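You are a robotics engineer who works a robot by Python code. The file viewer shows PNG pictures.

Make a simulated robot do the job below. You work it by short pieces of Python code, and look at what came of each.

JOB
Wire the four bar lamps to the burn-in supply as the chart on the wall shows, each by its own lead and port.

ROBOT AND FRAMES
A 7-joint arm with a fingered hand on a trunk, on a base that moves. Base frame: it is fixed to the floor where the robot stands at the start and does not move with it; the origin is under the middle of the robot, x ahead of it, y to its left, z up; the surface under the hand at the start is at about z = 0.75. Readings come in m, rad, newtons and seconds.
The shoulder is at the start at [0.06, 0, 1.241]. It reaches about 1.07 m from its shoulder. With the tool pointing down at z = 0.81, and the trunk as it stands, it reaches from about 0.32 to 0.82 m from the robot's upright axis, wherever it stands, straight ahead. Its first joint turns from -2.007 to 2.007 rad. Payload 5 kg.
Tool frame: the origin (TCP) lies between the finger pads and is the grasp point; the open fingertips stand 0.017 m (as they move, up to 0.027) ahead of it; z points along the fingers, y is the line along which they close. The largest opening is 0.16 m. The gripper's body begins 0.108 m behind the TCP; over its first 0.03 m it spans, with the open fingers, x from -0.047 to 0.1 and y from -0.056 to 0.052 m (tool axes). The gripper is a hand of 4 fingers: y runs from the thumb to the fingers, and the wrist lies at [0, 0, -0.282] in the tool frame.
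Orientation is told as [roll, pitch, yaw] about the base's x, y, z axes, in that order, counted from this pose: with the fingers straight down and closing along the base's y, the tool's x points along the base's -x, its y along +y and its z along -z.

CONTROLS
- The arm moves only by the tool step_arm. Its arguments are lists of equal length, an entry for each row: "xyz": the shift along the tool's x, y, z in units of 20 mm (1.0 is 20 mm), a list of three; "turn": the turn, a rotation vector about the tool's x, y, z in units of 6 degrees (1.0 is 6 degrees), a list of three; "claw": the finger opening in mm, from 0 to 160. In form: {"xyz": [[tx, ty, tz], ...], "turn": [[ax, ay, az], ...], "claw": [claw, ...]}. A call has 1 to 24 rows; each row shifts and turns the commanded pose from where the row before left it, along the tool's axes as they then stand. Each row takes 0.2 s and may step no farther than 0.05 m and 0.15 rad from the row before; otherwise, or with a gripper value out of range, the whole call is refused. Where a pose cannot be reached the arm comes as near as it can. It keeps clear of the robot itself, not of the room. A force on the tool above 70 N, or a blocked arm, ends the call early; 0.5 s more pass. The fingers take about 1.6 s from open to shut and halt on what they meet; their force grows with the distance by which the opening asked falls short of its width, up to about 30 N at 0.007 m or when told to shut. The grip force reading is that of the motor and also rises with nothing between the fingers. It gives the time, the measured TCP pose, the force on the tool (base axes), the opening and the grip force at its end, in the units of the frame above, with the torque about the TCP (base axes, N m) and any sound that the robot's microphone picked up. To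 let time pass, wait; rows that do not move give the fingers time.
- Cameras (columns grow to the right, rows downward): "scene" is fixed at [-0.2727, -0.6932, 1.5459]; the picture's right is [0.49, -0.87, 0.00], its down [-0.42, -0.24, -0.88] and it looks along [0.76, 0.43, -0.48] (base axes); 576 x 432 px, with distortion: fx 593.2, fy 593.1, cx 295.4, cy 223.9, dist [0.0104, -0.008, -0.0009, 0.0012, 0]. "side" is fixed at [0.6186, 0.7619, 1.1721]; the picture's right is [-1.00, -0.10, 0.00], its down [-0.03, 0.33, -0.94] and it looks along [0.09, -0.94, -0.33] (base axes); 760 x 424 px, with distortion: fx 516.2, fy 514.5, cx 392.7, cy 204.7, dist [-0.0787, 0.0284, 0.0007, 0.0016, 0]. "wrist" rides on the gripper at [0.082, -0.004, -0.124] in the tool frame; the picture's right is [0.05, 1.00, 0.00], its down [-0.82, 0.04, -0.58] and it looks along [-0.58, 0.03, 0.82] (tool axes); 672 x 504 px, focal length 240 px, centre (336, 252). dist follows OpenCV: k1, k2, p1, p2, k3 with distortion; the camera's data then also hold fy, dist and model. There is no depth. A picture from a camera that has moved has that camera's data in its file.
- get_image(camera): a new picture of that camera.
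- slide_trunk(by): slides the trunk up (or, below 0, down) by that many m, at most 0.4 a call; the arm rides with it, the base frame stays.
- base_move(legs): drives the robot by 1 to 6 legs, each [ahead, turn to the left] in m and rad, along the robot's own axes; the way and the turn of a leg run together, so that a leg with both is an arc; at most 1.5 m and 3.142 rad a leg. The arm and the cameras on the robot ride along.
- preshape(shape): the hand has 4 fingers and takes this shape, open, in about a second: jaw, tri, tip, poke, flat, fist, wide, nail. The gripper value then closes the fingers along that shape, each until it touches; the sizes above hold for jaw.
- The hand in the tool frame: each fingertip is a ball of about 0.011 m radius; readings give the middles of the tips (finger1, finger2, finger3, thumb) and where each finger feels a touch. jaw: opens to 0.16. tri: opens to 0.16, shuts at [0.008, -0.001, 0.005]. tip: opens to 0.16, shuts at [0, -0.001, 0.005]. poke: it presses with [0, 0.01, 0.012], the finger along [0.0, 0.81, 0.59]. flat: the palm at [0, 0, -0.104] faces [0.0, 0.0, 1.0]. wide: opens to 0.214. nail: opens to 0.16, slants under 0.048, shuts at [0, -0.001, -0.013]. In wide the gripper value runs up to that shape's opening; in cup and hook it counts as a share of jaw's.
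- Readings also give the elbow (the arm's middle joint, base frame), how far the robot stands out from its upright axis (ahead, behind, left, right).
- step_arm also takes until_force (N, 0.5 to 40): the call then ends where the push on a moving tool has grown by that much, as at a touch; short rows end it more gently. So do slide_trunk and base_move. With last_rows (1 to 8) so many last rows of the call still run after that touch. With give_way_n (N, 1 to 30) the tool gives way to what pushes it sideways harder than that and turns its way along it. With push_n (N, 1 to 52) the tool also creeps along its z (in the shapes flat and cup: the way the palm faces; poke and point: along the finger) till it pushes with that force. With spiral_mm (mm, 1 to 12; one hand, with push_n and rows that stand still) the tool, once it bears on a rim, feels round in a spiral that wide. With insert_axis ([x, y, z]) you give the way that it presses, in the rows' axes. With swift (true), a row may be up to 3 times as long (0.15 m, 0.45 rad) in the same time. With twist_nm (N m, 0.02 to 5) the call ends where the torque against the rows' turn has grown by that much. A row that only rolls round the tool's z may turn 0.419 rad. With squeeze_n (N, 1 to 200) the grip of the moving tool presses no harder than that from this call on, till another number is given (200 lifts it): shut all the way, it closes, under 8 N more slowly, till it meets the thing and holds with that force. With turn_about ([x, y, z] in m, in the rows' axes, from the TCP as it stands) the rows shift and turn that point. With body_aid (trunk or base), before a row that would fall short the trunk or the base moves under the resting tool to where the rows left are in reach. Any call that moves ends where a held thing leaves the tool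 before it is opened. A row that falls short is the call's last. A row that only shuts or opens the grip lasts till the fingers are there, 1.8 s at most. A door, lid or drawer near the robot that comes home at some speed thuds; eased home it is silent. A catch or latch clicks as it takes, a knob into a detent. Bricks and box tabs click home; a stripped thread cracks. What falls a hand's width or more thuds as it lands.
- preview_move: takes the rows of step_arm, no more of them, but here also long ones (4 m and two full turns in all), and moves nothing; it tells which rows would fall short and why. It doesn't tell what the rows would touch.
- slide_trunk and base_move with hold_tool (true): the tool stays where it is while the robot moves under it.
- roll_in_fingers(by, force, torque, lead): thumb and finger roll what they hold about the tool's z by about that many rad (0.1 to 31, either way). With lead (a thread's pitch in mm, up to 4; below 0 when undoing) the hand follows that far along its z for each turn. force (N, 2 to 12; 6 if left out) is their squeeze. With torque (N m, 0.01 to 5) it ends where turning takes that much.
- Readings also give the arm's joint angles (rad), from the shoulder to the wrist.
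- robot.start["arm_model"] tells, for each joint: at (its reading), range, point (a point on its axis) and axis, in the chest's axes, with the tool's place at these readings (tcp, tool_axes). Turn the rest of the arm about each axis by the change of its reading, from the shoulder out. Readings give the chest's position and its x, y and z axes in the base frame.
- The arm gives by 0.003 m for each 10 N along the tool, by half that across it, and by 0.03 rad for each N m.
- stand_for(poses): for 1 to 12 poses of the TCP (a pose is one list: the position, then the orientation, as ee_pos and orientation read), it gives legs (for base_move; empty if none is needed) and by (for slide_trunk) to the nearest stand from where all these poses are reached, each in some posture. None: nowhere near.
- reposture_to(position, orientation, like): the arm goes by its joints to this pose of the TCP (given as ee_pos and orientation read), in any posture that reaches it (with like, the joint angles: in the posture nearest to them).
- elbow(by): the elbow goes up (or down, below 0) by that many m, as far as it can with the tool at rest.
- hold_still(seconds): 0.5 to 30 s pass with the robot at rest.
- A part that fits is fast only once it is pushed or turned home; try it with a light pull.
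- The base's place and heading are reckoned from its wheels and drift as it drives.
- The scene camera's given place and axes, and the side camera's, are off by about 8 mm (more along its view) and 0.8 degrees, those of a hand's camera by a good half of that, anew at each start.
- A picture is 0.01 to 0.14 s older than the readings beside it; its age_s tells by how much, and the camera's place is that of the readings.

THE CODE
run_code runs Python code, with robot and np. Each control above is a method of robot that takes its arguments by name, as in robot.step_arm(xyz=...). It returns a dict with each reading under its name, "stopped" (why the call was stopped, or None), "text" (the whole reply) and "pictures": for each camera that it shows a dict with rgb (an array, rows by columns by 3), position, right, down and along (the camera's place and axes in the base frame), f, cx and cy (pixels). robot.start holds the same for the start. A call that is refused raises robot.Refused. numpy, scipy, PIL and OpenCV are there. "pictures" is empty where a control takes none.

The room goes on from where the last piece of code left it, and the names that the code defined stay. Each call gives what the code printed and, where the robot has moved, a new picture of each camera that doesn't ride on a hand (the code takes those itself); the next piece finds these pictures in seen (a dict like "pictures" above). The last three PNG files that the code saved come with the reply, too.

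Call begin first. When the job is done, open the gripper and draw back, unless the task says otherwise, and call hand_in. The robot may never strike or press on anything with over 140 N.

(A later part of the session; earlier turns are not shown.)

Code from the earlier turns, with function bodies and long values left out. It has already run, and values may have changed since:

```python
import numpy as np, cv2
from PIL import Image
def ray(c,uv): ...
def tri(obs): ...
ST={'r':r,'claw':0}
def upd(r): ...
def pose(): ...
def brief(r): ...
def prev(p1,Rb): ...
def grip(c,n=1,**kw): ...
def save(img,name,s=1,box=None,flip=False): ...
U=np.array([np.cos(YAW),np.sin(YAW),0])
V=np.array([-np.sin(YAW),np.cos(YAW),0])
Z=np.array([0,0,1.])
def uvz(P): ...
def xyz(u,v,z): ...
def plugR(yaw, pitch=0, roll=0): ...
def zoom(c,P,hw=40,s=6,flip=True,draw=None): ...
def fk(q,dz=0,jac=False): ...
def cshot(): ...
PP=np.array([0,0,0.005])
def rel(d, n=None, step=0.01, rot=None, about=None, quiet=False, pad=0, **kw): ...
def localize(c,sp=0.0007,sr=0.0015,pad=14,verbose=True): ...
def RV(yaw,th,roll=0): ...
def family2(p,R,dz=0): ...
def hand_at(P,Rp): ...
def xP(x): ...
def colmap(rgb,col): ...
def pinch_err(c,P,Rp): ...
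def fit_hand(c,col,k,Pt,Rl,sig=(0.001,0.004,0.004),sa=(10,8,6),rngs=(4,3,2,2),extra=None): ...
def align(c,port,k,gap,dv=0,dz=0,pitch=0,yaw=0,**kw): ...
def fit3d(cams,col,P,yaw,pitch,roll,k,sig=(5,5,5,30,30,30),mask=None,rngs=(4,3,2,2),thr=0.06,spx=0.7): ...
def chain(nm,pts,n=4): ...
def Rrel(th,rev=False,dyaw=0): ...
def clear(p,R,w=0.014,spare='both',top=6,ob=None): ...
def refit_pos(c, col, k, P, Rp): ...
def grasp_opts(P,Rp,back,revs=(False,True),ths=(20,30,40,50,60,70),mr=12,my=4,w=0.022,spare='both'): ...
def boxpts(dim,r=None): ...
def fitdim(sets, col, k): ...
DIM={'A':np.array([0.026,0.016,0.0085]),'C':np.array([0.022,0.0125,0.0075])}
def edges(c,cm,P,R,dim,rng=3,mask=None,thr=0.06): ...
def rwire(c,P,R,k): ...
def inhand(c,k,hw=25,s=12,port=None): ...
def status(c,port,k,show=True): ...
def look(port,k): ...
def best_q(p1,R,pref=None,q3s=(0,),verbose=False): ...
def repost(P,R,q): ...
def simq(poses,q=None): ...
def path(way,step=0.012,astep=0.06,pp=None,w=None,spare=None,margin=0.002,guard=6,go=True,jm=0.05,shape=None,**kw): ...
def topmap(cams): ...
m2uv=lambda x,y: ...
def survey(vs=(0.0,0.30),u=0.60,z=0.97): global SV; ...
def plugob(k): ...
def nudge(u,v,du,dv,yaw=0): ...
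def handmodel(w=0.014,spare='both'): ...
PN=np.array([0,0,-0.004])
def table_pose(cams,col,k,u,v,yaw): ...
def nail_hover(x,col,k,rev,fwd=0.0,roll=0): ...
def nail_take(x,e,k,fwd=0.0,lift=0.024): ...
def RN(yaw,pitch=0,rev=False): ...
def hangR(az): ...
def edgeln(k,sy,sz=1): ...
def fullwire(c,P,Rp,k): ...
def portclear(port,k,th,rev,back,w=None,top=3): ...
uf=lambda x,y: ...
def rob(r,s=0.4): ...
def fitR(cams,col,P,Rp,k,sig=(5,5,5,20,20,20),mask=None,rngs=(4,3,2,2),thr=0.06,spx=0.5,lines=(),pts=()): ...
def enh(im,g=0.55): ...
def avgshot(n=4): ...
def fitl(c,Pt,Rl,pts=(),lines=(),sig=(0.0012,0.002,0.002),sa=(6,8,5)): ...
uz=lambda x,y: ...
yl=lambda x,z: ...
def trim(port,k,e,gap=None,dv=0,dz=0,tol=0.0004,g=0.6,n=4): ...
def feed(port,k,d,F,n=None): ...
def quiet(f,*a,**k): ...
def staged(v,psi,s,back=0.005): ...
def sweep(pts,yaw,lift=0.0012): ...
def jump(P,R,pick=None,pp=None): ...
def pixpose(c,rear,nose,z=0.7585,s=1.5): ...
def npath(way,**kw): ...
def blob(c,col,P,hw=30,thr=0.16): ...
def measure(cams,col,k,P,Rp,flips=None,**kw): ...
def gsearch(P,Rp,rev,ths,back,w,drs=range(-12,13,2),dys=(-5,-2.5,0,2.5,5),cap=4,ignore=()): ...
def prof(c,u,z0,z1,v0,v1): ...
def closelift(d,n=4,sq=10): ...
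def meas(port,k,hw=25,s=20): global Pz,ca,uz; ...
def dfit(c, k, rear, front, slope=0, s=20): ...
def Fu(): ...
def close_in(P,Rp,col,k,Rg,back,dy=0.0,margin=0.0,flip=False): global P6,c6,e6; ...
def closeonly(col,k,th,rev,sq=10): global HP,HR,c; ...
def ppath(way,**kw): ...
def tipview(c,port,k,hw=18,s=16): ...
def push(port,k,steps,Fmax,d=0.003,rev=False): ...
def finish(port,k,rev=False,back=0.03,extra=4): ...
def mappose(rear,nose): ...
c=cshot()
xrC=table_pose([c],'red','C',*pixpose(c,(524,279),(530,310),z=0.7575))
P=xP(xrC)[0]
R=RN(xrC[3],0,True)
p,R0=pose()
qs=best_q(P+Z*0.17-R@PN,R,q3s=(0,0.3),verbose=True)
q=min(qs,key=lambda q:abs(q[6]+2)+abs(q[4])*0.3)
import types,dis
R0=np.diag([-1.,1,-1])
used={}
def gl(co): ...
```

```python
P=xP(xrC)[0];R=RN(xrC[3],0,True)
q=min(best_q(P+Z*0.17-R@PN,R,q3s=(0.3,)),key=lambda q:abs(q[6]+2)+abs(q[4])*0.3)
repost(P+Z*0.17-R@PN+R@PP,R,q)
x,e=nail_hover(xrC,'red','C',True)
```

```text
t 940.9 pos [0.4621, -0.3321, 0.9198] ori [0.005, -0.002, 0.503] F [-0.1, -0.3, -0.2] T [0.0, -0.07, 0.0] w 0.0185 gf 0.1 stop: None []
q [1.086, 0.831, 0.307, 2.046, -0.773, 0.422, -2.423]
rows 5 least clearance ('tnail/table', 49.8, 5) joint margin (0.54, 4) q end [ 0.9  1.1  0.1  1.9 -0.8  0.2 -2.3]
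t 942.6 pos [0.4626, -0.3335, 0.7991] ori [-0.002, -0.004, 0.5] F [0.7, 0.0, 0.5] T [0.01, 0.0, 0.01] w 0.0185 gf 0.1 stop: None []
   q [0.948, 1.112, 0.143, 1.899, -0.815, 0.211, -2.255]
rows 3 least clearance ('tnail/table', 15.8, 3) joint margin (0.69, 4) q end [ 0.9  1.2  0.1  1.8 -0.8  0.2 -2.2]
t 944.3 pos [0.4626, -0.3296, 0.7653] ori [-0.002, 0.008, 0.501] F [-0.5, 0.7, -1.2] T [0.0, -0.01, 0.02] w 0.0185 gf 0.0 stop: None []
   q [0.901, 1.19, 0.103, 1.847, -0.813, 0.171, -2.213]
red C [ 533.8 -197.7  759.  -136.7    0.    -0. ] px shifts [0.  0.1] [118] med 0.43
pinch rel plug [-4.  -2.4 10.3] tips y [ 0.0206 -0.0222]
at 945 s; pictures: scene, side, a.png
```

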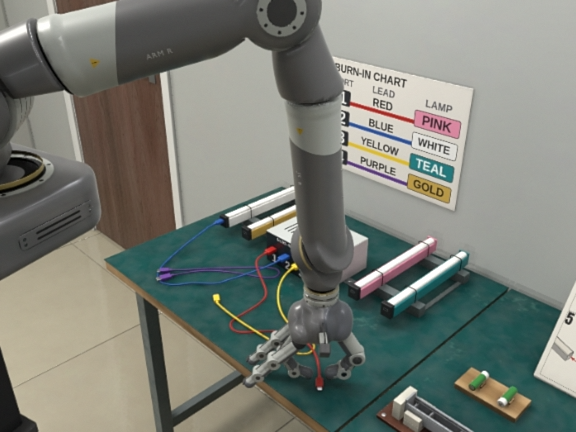

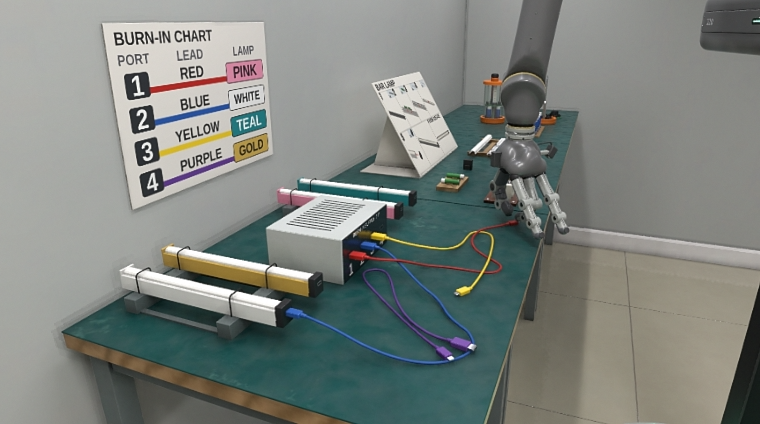

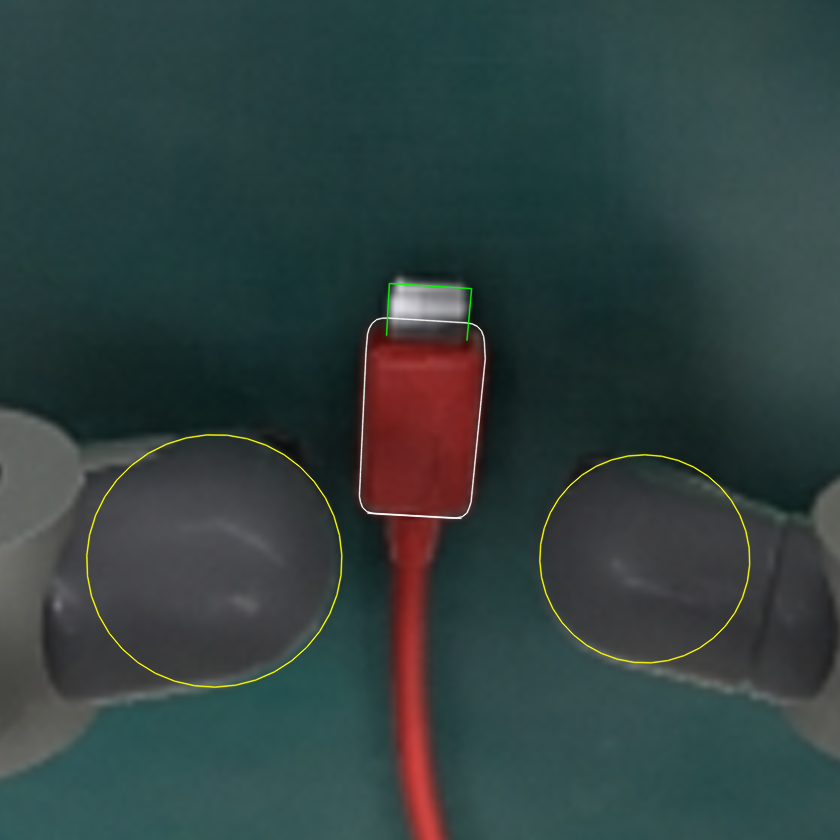

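```python
def table_pose(cams,col,k,u,v,yaw):
    P_,R_=quiet(fitR,cams,col,xyz(u,v,0.75+DIM[k][2]/2),plugR(yaw),k,sig=(8,8,0.02,0.05,0.05,20),rngs=(8,5,3,2),spx=0.1)
    d=uvz(R_[:,0]);x_=np.r_[uvz(P_)*1000,np.degrees(np.arctan2(d[1],d[0])),0,0];print(col,k,x_.round(1));return x_
def nail_take(x,e,k,fwd=0.0,lift=0.016,sq=3):
    Rp=plugR(x[3]);rel(Rp@np.array([fwd-e[0],-e[1],-0.006]),n=2,quiet=True)
    r=rel([0,0,-0.016],n=8,until_force=3,quiet=True)
    ST['claw']=0;r=upd(robot.step_arm(xyz=[[0,0,0]],turn=[[0,0,0]],claw=[0],squeeze_n=sq,push_n=4));brief(r)
    r=rel([0,0,lift],n=int(lift/0.008));return r
c=cshot();x=table_pose([c],'red','C',x[0]/1000,x[1]/1000,x[3]);e=plugR(x[3]).T@(c['tcp']+c['R']@PN-xP(x)[0]);print(e*1000)
way=[((0.50,-0.185,0.776),-160),((0.465,-0.15,0.776),-180),((0.43,-0.13,0.765),-182,-15),((0.425,-0.128,0.72),-180,-45)]
r=nail_take(x,e,'C',lift=0.024)
npath(way,rev=True,step=0.015,astep=0.1,guard=0,margin=0.0)
c=cshot();save(c['rgb'],'w.png',1.2)
```

```text
red C [ 536.2 -195.2  753.8 -136.4    0.     0. ]
[-0.4965 -2.104  15.6122]
t 949.5 pos [0.4623, -0.332, 0.7491] ori [0.007, 0.003, 0.5] F [-1.4, 1.4, 2.7] T [0.35, 0.11, 0.07] w 0.0086 gf 2.9 stop: None ['touch: [-, [-0.0001, 0.0049, -0.0091], [-0.0299, 0.119, -0.0016], [0.0002, -0.0086, -0.0091]]']
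t 950.5 pos [0.4636, -0.3326, 0.7727] ori [-0.003, 0.005, 0.5] F [1.1, -0.8, 0.0] T [-0.01, 0.0, -0.01] w 0.0082 gf 2.6 stop: None ['touch: [-, [-0.0007, 0.0049, -0.0092], -, [-0.0003, -0.008, -0.0092]]']
rows 18 least clearance ('f3in/table', -3.6, 15) joint margin (0.29, 4) q end [ 1.2  1.6 -0.1  2.1 -0.3 -1.5 -1.6]
Traceback (most recent call last):
  File "code167", line 12, in <module>
    npath(way,rev=True,step=0.015,astep=0.1,guard=0,margin=0.0)
    ~~~~~^^^^^^^^^^^^^^^^^^^^^^^^^^^^^^^^^^^^^^^^^^^^^^^^^^^^^^
  File "code121", line 3, in npath
    return path([(xyz(*w[0]),RN(w[1],w[2] if len(w)>2 else 0,rev)) for w in way],pp=PN,**kw)
  File "code71", line 43, in path
    if worst[1]<min(margin*1000,c0-0.5): raise RuntimeError('path too close: %s'%(worst,))
                                         ^^^^^^^^^^^^^^^^^^^^^^^^^^^^^^^^^^^^^^^^^^^^^^^^^
RuntimeError: path too close: ('f3in/table', -3.6, 15)
at 951 s; pictures: scene, side
```

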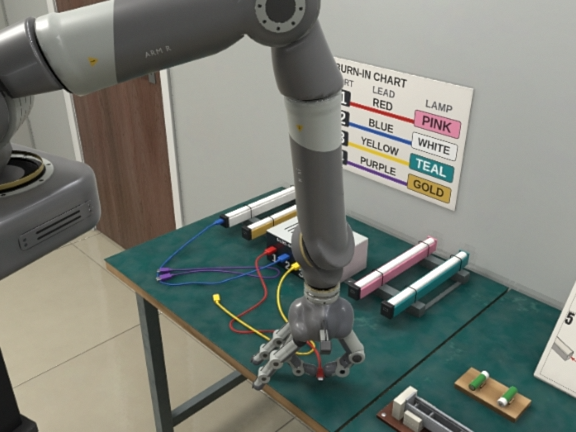

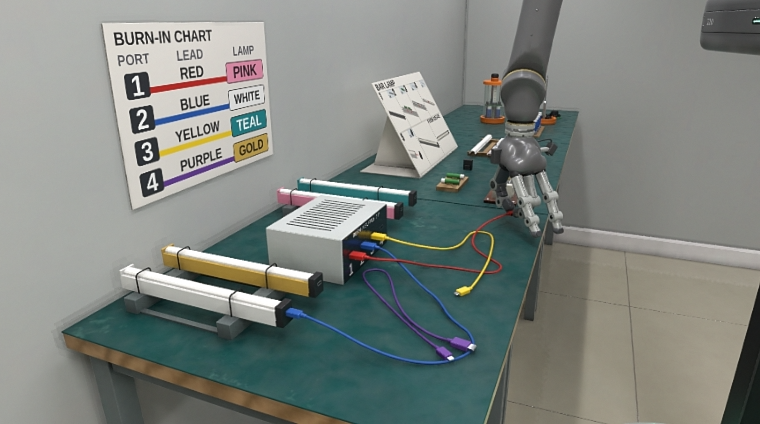

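```python
import inspect,time
print(uvz(PP))
```

```text
[0.    0.    0.005]
at 951 s; pictures: none, as the robot has not moved
```

```python
p,R=pose();print(uvz(p+R@PN))
for way in ([((0.50,-0.185,0.776),-160),((0.465,-0.15,0.776),-180),((0.425,-0.13,0.768),-180,-15),((0.415,-0.128,0.72),-176,-45)],
            [((0.50,-0.185,0.776),-160),((0.465,-0.15,0.776),-180),((0.42,-0.13,0.768),-180,-15),((0.412,-0.128,0.725),-178,-45)],
            [((0.50,-0.185,0.776),-160),((0.465,-0.15,0.776),-180),((0.42,-0.13,0.768),-178,-15),((0.418,-0.128,0.72),-174,-45)]):
    npath(way,rev=True,step=0.015,astep=0.1,guard=0,margin=0.0,go=False)
```

```text
[ 0.536  -0.1957  0.7767]
rows 19 least clearance ('f3in/table', 5.4, 11) joint margin (0.28, 4) q end [ 1.2  1.6 -0.1  2.1 -0.4 -1.5 -1.6]
rows 19 least clearance ('f3in/table', 5.4, 11) joint margin (0.27, 4) q end [ 1.2  1.6 -0.1  2.1 -0.3 -1.5 -1.6]
rows 19 least clearance ('f3in/table', 5.5, 11) joint margin (0.28, 4) q end [ 1.2  1.6 -0.1  2.1 -0.4 -1.4 -1.6]
at 951 s; pictures: none, as the robot has not moved
```

```python
way=[((0.50,-0.185,0.776),-160),((0.465,-0.15,0.776),-180),((0.42,-0.13,0.768),-180,-15),((0.415,-0.128,0.72),-177,-45)]
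npath(way,rev=True,step=0.015,astep=0.1,guard=0,margin=0.0)
c=robot.get_image('wrist')['pictures']['wrist']
save(c,'w.png') if False else None
from PIL import Image
Image.fromarray(c['rgb']).resize((1344,1008),Image.LANCZOS).save('w.png')
```

```text
rows 19 least clearance ('f3in/table', 5.4, 11) joint margin (0.27, 4) q end [ 1.2  1.6 -0.1  2.1 -0.3 -1.5 -1.6]
t 955.1 pos [0.3665, -0.2365, 0.7158] ori [0.002, -0.779, -0.22] F [-0.4, -0.7, 0.2] T [0.02, 0.05, 0.01] w 0.0 gf 2.3 stop: stopped in row 19: the held thing left the tool; the commanded pose is now the measured one ['stopped in row 19: the held thing left the tool; the commanded pose is now the measured one']
Traceback (most recent call last):
  File "code170", line 2, in <module>
    npath(way,rev=True,step=0.015,astep=0.1,guard=0,margin=0.0)
    ~~~~~^^^^^^^^^^^^^^^^^^^^^^^^^^^^^^^^^^^^^^^^^^^^^^^^^^^^^^
  File "code121", line 3, in npath
    return path([(xyz(*w[0]),RN(w[1],w[2] if len(w)>2 else 0,rev)) for w in way],pp=PN,**kw)
  File "code71", line 48, in path
    if r['stopped']: brief(r);raise RuntimeError('stopped')
                              ^^^^^^^^^^^^^^^^^^^^^^^^^^^^^
RuntimeError: stopped
at 955 s; pictures: scene, side
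```

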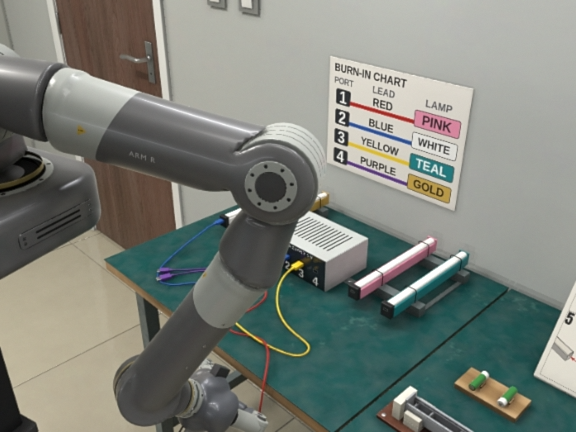

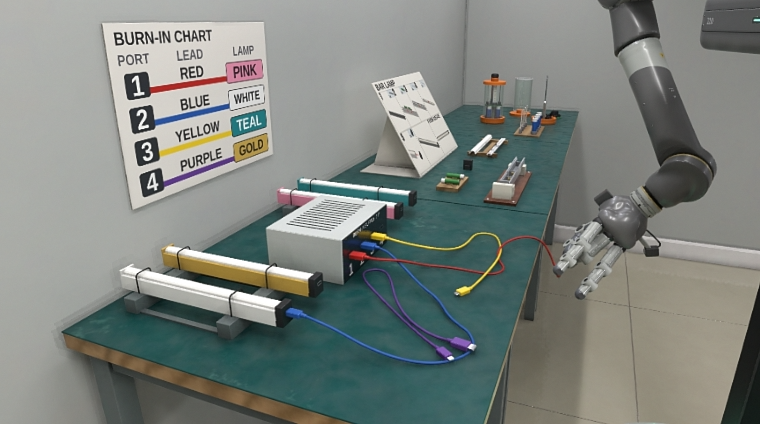

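```python
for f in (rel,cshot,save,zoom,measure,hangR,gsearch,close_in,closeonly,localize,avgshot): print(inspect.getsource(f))
c=robot.get_image('wrist')['pictures']['wrist']
from PIL import Image
Image.fromarray(c['rgb']).resize((1344,1008),Image.LANCZOS).save('w.png')
```

```text
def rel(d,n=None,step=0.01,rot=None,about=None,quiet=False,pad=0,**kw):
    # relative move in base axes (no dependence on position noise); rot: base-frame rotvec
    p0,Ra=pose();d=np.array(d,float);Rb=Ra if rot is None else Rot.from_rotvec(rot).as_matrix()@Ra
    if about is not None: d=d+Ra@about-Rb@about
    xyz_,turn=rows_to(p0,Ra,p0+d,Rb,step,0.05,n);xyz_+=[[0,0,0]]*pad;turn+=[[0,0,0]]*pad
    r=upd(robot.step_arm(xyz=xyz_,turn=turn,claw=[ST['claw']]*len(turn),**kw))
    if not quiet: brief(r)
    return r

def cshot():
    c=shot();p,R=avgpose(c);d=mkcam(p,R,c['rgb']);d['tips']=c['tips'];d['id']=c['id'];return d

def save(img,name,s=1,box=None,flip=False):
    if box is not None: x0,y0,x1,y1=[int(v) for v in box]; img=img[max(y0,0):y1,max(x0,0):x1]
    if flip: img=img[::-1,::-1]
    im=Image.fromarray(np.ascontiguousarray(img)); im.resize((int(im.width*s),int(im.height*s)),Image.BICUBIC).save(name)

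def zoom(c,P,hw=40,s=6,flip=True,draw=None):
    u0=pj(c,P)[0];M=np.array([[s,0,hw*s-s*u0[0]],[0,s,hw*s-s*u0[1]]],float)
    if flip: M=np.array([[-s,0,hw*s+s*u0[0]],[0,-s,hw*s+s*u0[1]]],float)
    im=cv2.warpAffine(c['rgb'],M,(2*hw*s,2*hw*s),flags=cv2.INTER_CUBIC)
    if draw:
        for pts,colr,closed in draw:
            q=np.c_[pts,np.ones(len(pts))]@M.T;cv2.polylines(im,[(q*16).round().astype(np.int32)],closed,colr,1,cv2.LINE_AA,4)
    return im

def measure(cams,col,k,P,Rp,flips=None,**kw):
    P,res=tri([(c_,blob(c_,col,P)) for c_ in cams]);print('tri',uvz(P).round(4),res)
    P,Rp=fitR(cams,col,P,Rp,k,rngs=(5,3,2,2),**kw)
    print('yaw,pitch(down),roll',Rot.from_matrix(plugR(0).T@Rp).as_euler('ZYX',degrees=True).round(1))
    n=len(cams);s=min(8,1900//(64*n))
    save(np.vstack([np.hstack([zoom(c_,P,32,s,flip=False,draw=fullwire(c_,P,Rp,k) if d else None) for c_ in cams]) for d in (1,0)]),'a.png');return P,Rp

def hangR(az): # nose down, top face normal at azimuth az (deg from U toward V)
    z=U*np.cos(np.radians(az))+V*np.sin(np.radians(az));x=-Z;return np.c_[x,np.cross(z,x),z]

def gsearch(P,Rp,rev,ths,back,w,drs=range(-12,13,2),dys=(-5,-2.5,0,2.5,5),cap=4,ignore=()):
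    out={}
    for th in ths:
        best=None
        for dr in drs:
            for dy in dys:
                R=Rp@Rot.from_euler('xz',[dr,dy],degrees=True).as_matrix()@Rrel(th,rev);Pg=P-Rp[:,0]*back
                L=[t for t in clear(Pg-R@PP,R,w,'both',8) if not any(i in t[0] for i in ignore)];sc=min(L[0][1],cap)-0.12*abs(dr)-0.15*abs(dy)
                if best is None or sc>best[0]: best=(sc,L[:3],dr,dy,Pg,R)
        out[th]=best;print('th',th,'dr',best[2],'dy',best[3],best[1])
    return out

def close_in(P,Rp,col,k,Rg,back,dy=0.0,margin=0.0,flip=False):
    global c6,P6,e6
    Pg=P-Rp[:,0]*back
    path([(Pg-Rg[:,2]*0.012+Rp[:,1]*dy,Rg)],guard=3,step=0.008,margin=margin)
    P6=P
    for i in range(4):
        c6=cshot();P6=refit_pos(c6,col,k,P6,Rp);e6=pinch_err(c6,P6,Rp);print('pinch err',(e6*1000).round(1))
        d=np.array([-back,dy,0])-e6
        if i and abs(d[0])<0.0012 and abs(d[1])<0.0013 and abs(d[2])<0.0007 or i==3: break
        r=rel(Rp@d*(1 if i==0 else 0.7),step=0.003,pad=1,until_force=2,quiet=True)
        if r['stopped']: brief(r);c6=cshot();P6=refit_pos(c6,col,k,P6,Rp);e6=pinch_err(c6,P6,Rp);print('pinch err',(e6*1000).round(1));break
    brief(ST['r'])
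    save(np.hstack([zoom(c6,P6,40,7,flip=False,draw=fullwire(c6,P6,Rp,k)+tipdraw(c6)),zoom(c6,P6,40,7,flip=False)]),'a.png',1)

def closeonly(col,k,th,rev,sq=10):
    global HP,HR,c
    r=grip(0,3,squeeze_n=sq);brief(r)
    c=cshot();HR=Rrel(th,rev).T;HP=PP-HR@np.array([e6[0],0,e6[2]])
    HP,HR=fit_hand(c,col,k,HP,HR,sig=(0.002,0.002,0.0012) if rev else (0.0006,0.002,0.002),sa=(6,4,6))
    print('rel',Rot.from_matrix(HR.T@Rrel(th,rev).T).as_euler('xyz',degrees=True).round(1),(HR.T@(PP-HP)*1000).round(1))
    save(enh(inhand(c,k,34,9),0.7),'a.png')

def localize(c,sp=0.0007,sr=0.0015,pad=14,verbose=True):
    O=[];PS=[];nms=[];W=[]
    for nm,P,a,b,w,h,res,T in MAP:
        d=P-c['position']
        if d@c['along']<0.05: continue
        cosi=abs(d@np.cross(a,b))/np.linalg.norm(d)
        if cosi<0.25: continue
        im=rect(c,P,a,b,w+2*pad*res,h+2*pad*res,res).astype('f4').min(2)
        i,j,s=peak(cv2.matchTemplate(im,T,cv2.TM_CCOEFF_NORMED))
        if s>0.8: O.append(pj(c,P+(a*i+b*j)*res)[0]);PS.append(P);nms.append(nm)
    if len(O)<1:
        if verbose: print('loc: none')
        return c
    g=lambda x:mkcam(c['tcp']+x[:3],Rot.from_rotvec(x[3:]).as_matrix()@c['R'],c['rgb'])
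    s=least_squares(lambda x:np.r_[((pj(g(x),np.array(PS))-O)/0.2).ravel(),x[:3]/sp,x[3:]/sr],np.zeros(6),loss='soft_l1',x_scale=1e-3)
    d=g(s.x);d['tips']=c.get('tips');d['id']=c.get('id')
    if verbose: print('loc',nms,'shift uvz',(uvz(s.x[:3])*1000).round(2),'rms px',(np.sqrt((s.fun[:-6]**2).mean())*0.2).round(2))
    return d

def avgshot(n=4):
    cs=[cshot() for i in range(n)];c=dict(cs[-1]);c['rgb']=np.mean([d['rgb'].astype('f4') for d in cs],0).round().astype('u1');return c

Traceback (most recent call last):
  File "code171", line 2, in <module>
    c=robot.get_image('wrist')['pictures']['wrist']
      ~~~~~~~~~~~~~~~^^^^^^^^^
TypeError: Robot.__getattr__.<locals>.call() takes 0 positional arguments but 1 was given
at 955 s; pictures: none, as the robot has not moved
```

```python
c=cshot();save(c['rgb'],'w.png',2)
p,R=pose();print(uvz(p),ST['r']['fingertips'])
```

```text
[ 0.4166 -0.1291  0.7158] [[0.03, 0.1098, -0.0047], [0.0007, 0.0077, -0.0125], [-0.0305, 0.1131, -0.0056], [-0.0012, -0.0117, -0.014]]
at 956 s; pictures: scene, side, w.png
```

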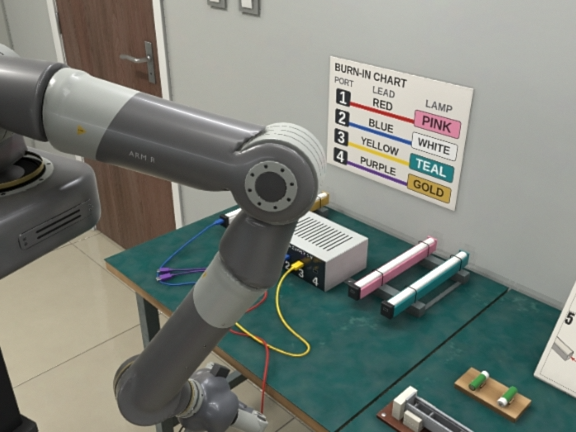

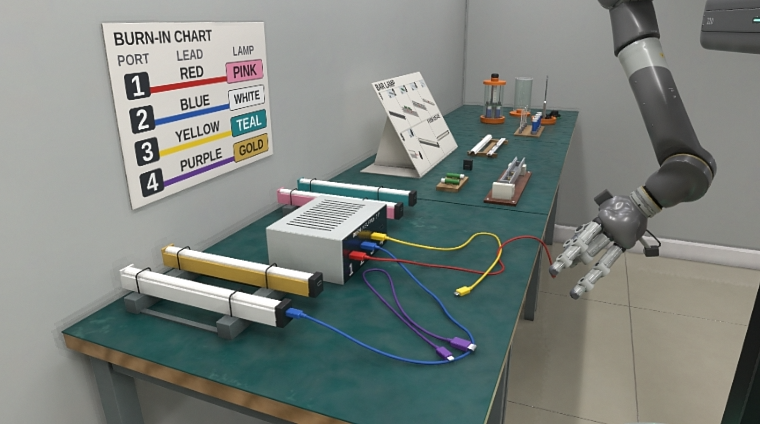

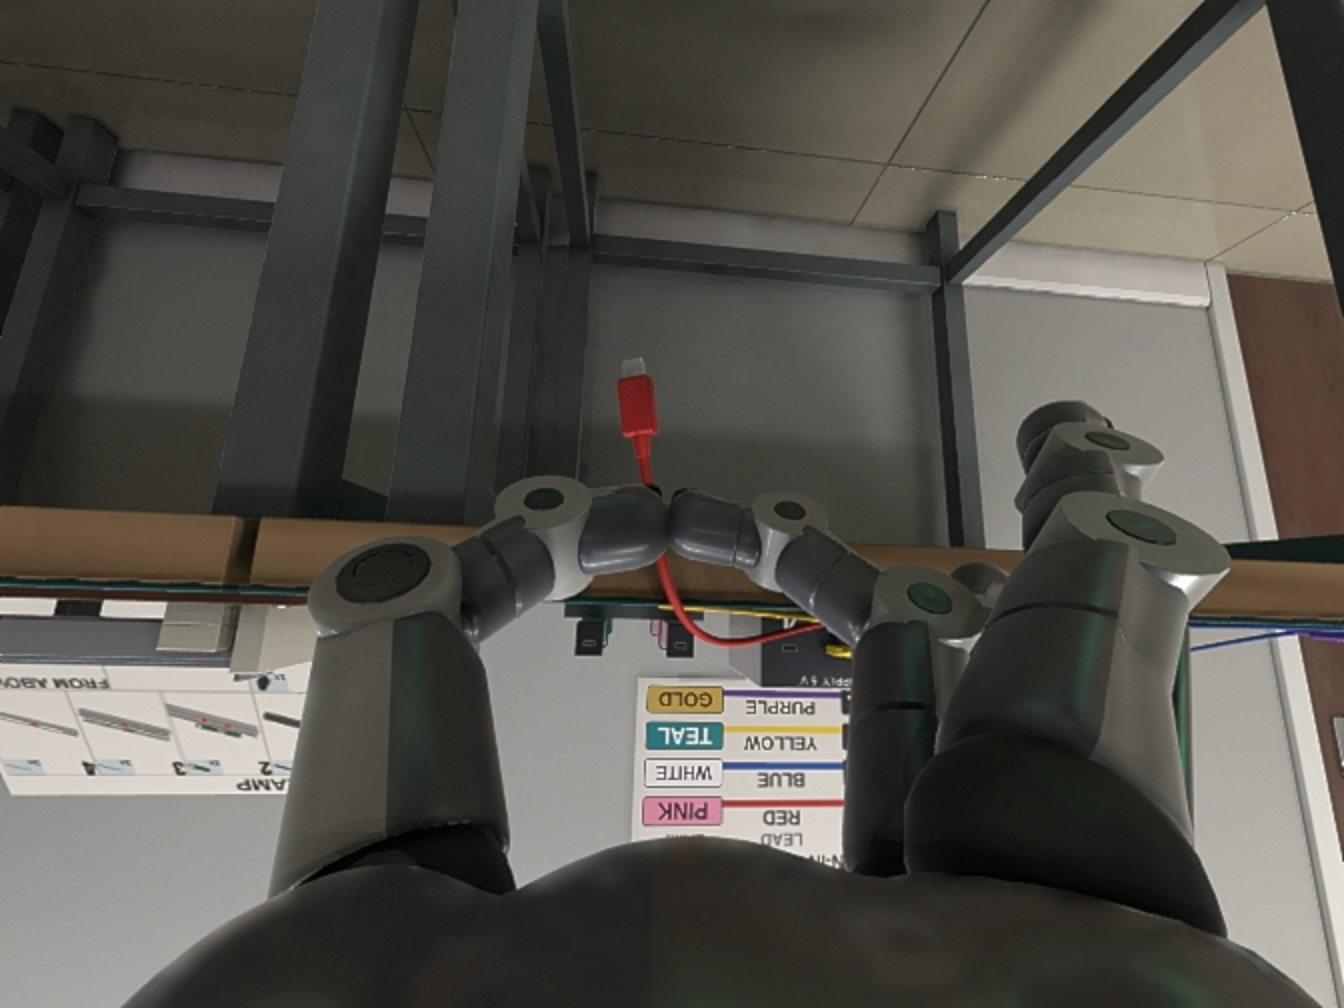

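```python
p,R=pose()
rel(-R[:,2]*0.04-U*0.01,step=0.012)
ST['claw']=40
r=upd(robot.preshape(shape='tip'));brief(r)
r=grip(34,2,squeeze_n=200);brief(r)
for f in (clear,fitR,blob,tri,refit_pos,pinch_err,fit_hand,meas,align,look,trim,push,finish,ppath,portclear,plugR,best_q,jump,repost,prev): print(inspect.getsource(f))
c=cshot();save(c['rgb'],'w.png',2)
```

```text
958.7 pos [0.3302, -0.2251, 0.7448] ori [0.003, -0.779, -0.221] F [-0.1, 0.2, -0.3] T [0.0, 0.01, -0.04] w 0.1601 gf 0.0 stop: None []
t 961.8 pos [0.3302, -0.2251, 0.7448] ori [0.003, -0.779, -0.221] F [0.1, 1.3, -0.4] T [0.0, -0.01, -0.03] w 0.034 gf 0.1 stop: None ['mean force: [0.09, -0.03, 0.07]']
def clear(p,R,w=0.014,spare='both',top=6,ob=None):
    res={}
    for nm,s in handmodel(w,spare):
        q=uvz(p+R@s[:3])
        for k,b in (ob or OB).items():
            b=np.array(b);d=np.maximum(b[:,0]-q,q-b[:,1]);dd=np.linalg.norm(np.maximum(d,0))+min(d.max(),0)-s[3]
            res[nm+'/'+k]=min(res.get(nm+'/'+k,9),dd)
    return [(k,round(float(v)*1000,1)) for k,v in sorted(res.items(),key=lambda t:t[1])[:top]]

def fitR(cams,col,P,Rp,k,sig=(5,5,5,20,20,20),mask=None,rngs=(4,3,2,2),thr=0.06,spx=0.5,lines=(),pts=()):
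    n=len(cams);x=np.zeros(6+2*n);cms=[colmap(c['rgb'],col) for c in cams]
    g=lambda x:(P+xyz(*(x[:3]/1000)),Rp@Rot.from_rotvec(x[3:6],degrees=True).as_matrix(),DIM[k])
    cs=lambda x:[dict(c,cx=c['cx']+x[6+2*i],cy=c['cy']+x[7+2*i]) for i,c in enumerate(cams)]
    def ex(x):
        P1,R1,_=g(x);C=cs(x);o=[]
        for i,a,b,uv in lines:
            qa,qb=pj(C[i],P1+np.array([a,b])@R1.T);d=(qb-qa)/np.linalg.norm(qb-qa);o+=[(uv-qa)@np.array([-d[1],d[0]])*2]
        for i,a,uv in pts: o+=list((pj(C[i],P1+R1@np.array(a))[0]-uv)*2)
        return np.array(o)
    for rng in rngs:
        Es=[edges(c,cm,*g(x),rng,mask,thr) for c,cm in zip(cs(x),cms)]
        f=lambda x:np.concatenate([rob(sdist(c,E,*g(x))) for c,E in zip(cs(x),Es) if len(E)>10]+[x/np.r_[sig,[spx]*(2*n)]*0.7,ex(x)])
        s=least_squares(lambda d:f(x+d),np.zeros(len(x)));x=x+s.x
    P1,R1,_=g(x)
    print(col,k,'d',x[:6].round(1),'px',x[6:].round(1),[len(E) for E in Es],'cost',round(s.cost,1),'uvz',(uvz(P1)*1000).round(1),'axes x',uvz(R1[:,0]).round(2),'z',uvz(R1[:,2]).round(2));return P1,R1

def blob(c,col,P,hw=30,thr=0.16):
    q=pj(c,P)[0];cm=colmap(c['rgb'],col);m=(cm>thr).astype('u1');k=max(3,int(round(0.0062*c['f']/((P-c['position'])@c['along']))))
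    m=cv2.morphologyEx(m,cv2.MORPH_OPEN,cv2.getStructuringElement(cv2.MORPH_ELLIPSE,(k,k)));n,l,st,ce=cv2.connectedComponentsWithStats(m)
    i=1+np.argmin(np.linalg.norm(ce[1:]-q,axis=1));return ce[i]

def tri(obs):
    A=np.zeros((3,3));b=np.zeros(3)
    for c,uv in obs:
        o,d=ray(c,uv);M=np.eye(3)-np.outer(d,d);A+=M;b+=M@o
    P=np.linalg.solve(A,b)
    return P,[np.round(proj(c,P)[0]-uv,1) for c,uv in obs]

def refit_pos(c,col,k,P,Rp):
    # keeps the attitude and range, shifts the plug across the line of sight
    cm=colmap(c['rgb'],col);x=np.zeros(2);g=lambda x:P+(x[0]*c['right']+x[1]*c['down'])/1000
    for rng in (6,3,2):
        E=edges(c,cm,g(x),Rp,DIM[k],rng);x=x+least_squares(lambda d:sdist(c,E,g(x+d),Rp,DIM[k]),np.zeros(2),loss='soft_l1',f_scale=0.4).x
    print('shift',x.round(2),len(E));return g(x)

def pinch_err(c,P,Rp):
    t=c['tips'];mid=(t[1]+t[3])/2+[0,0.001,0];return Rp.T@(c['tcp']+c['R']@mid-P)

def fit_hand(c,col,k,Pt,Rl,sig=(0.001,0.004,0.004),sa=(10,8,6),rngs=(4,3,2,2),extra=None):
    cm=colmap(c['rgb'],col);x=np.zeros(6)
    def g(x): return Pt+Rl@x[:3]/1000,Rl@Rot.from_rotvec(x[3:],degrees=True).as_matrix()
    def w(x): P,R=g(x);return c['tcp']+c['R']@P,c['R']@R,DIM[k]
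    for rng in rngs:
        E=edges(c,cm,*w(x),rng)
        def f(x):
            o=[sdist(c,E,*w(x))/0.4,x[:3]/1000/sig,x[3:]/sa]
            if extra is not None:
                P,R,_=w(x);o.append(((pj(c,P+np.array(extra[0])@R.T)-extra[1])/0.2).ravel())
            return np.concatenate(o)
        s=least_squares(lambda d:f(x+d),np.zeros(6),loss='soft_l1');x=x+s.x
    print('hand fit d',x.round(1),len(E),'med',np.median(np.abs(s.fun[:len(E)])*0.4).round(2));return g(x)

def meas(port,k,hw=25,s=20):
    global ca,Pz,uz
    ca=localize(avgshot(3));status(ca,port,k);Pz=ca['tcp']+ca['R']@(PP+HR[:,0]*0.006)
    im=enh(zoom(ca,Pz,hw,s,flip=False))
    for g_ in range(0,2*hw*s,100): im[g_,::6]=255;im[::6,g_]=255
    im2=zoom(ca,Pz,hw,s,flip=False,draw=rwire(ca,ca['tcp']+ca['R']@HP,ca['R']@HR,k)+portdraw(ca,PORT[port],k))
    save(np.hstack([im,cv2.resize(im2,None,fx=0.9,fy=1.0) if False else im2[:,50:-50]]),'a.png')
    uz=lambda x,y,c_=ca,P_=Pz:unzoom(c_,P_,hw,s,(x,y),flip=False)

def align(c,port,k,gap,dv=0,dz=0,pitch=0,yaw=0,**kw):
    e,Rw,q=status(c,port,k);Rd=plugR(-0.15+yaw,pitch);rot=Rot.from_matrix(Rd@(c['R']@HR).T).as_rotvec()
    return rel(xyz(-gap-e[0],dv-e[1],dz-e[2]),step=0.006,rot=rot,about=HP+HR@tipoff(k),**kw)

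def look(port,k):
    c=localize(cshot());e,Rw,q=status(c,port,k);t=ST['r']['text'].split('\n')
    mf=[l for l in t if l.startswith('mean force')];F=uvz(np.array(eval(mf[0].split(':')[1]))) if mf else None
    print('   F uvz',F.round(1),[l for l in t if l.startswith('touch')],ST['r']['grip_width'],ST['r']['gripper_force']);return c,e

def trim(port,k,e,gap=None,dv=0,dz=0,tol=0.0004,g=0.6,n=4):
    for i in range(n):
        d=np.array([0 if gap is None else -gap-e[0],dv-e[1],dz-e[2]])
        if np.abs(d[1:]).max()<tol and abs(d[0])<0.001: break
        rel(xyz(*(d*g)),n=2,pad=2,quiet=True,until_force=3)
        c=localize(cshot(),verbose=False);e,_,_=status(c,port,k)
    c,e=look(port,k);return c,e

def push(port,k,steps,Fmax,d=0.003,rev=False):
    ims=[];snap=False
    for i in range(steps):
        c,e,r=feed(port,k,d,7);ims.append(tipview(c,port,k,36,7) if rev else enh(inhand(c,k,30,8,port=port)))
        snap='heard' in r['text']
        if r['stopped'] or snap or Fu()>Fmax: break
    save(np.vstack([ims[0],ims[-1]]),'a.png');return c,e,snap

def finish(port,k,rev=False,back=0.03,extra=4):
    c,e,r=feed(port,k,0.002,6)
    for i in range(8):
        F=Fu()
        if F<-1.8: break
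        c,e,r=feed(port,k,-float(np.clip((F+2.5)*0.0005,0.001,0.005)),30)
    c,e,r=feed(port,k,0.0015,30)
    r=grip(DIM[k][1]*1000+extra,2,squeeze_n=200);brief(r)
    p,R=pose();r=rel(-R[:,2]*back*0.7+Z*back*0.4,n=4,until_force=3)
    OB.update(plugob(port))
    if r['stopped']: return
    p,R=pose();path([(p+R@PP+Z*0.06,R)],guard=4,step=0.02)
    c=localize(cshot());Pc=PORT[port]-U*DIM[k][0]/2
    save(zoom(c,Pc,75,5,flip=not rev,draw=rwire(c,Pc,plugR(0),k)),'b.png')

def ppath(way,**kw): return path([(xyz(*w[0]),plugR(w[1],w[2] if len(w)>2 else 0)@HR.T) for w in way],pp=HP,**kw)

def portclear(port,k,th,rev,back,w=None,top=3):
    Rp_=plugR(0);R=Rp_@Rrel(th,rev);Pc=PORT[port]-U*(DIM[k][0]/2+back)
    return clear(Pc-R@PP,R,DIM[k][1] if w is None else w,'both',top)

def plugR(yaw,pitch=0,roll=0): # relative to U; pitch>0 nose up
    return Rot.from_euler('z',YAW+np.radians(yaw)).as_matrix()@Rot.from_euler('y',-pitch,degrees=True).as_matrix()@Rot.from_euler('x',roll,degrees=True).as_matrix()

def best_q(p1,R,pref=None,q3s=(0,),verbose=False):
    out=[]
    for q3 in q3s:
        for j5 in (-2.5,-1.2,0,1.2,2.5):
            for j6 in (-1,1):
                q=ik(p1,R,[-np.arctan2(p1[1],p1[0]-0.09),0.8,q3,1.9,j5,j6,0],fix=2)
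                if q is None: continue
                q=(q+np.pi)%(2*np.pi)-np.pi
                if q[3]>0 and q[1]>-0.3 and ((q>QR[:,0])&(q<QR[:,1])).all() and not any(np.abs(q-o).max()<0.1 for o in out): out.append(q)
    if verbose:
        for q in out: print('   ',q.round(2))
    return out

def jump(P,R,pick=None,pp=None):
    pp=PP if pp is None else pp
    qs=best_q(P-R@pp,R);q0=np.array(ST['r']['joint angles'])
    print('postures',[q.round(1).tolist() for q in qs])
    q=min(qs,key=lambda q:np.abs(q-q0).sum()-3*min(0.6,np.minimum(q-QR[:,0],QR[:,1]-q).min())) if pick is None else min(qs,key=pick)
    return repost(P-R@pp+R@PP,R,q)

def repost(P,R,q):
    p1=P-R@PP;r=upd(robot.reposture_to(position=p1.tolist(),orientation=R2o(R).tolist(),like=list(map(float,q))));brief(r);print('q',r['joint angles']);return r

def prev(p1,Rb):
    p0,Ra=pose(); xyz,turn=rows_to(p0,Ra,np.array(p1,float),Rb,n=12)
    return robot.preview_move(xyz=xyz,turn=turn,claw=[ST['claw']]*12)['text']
at 962 s; pictures: scene, side, w.png
```

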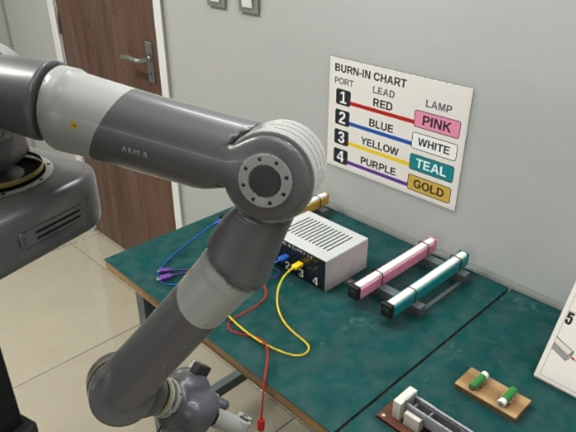

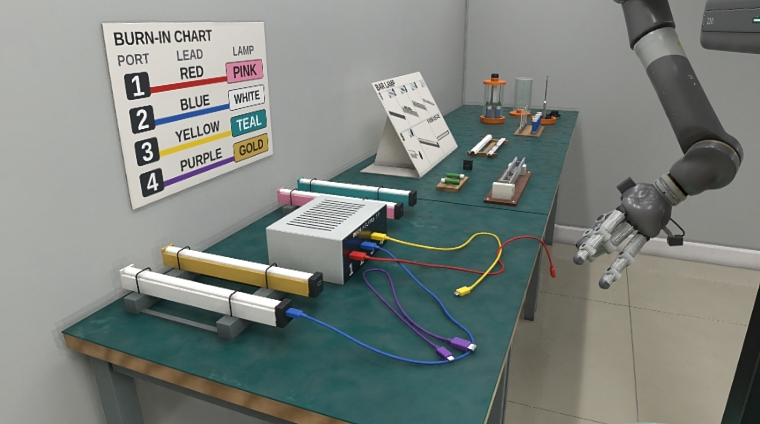

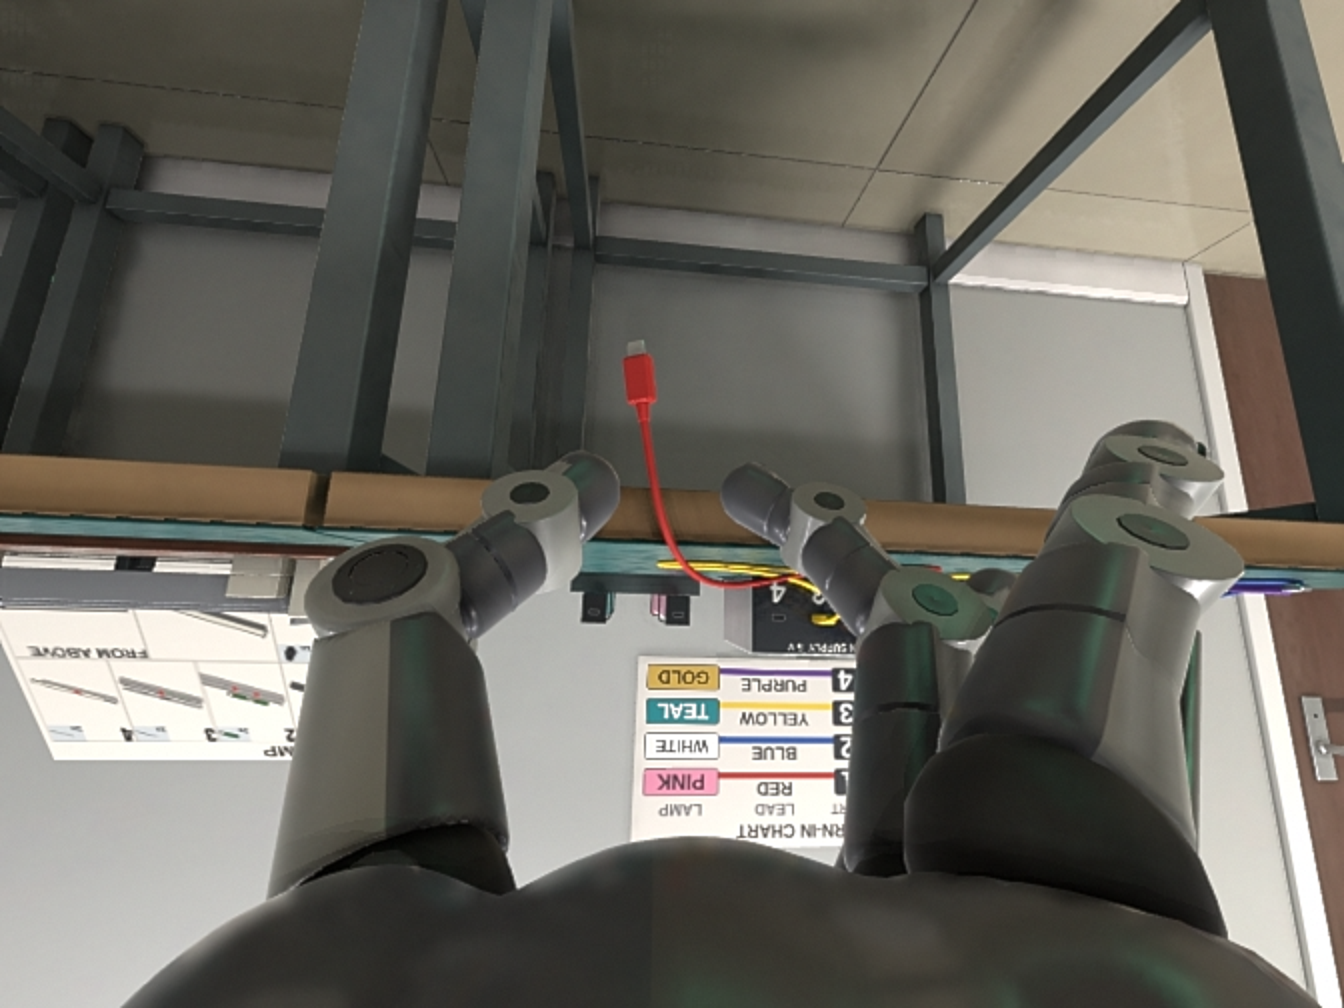

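```python
o,d=ray(c,(320,189));t=(0.435-uvz(o)[0])/(d@U);P=o+d*t;print(uvz(P))
p,R=pose();print(uvz(p+R@PP))
Rp=hangR(180)
Rv=RN(-177,-45,True)
cams=[]
Pv=P-Rv[:,2]*0.05
path([(Pv,Rv)],guard=4,step=0.012);cams.append(cshot())
path([(Pv-V*0.04,Rv)],guard=4,step=0.012);cams.append(cshot())
path([(Pv+V*0.04,Rv)],guard=4,step=0.012);cams.append(cshot())
P,Rp=measure(cams,'red','C',P,plugR(178,-80))
```

```text
[ 0.435  -0.1403  0.6775]
[ 0.3821 -0.1278  0.7412]
rows 4 least clearance ('tnail/table', 52.3, 4) joint margin (0.39, 4) q end [ 1.3  1.7 -0.1  2.1 -0.4 -1.5 -1.6]
t 964.2 pos [0.3451, -0.2454, 0.7153] ori [0.003, -0.779, -0.221] F [1.4, -0.7, -0.3] T [0.01, 0.01, 0.01] w 0.034 gf 0.1 stop: None []
   q [1.257, 1.648, -0.15, 2.094, -0.391, -1.503, -1.588]
rows 4 least clearance ('tnail/table', 51.2, 1) joint margin (0.48, 4) q end [ 1.3  1.6 -0.2  2.  -0.5 -1.5 -1.5]
t 966.8 pos [0.3316, -0.2804, 0.717] ori [0.004, -0.792, -0.218] F [-0.3, 0.3, 0.1] T [0.0, 0.02, -0.02] w 0.034 gf 0.1 stop: None []
   q [1.272, 1.621, -0.199, 2.042, -0.469, -1.485, -1.511]
rows 7 least clearance ('tnail/table', 52.3, 7) joint margin (0.42, 4) q end [ 1.3  1.7 -0.1  2.1 -0.3 -1.6 -1.7]
t 971.0 pos [0.3556, -0.2064, 0.7145] ori [-0.006, -0.786, -0.214] F [0.2, 0.5, 0.5] T [-0.01, -0.03, 0.02] w 0.034 gf 0.1 stop: None []
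   q [1.253, 1.695, -0.099, 2.143, -0.304, -1.564, -1.669]
tri [ 0.437  -0.1399  0.6778] [array([ 0.3, -1.5]), array([-0.2,  0.6]), array([-0.2,  0.9])]
red C d [ -1.9  -0.5  -0.3 -20.5  -1.1   9.3] px [-0.2  0.5  0.  -0.5  0.2 -0.1] [120, 115, 126] cost 9.7 uvz [ 435.1 -140.4  677.6] axes x [-0.17 -0.16 -0.97] z [-0.93 -0.31  0.21]
yaw,pitch(down),roll [-137.1   76.8   23.6]
at 971 s; pictures: scene, side, a.png
```

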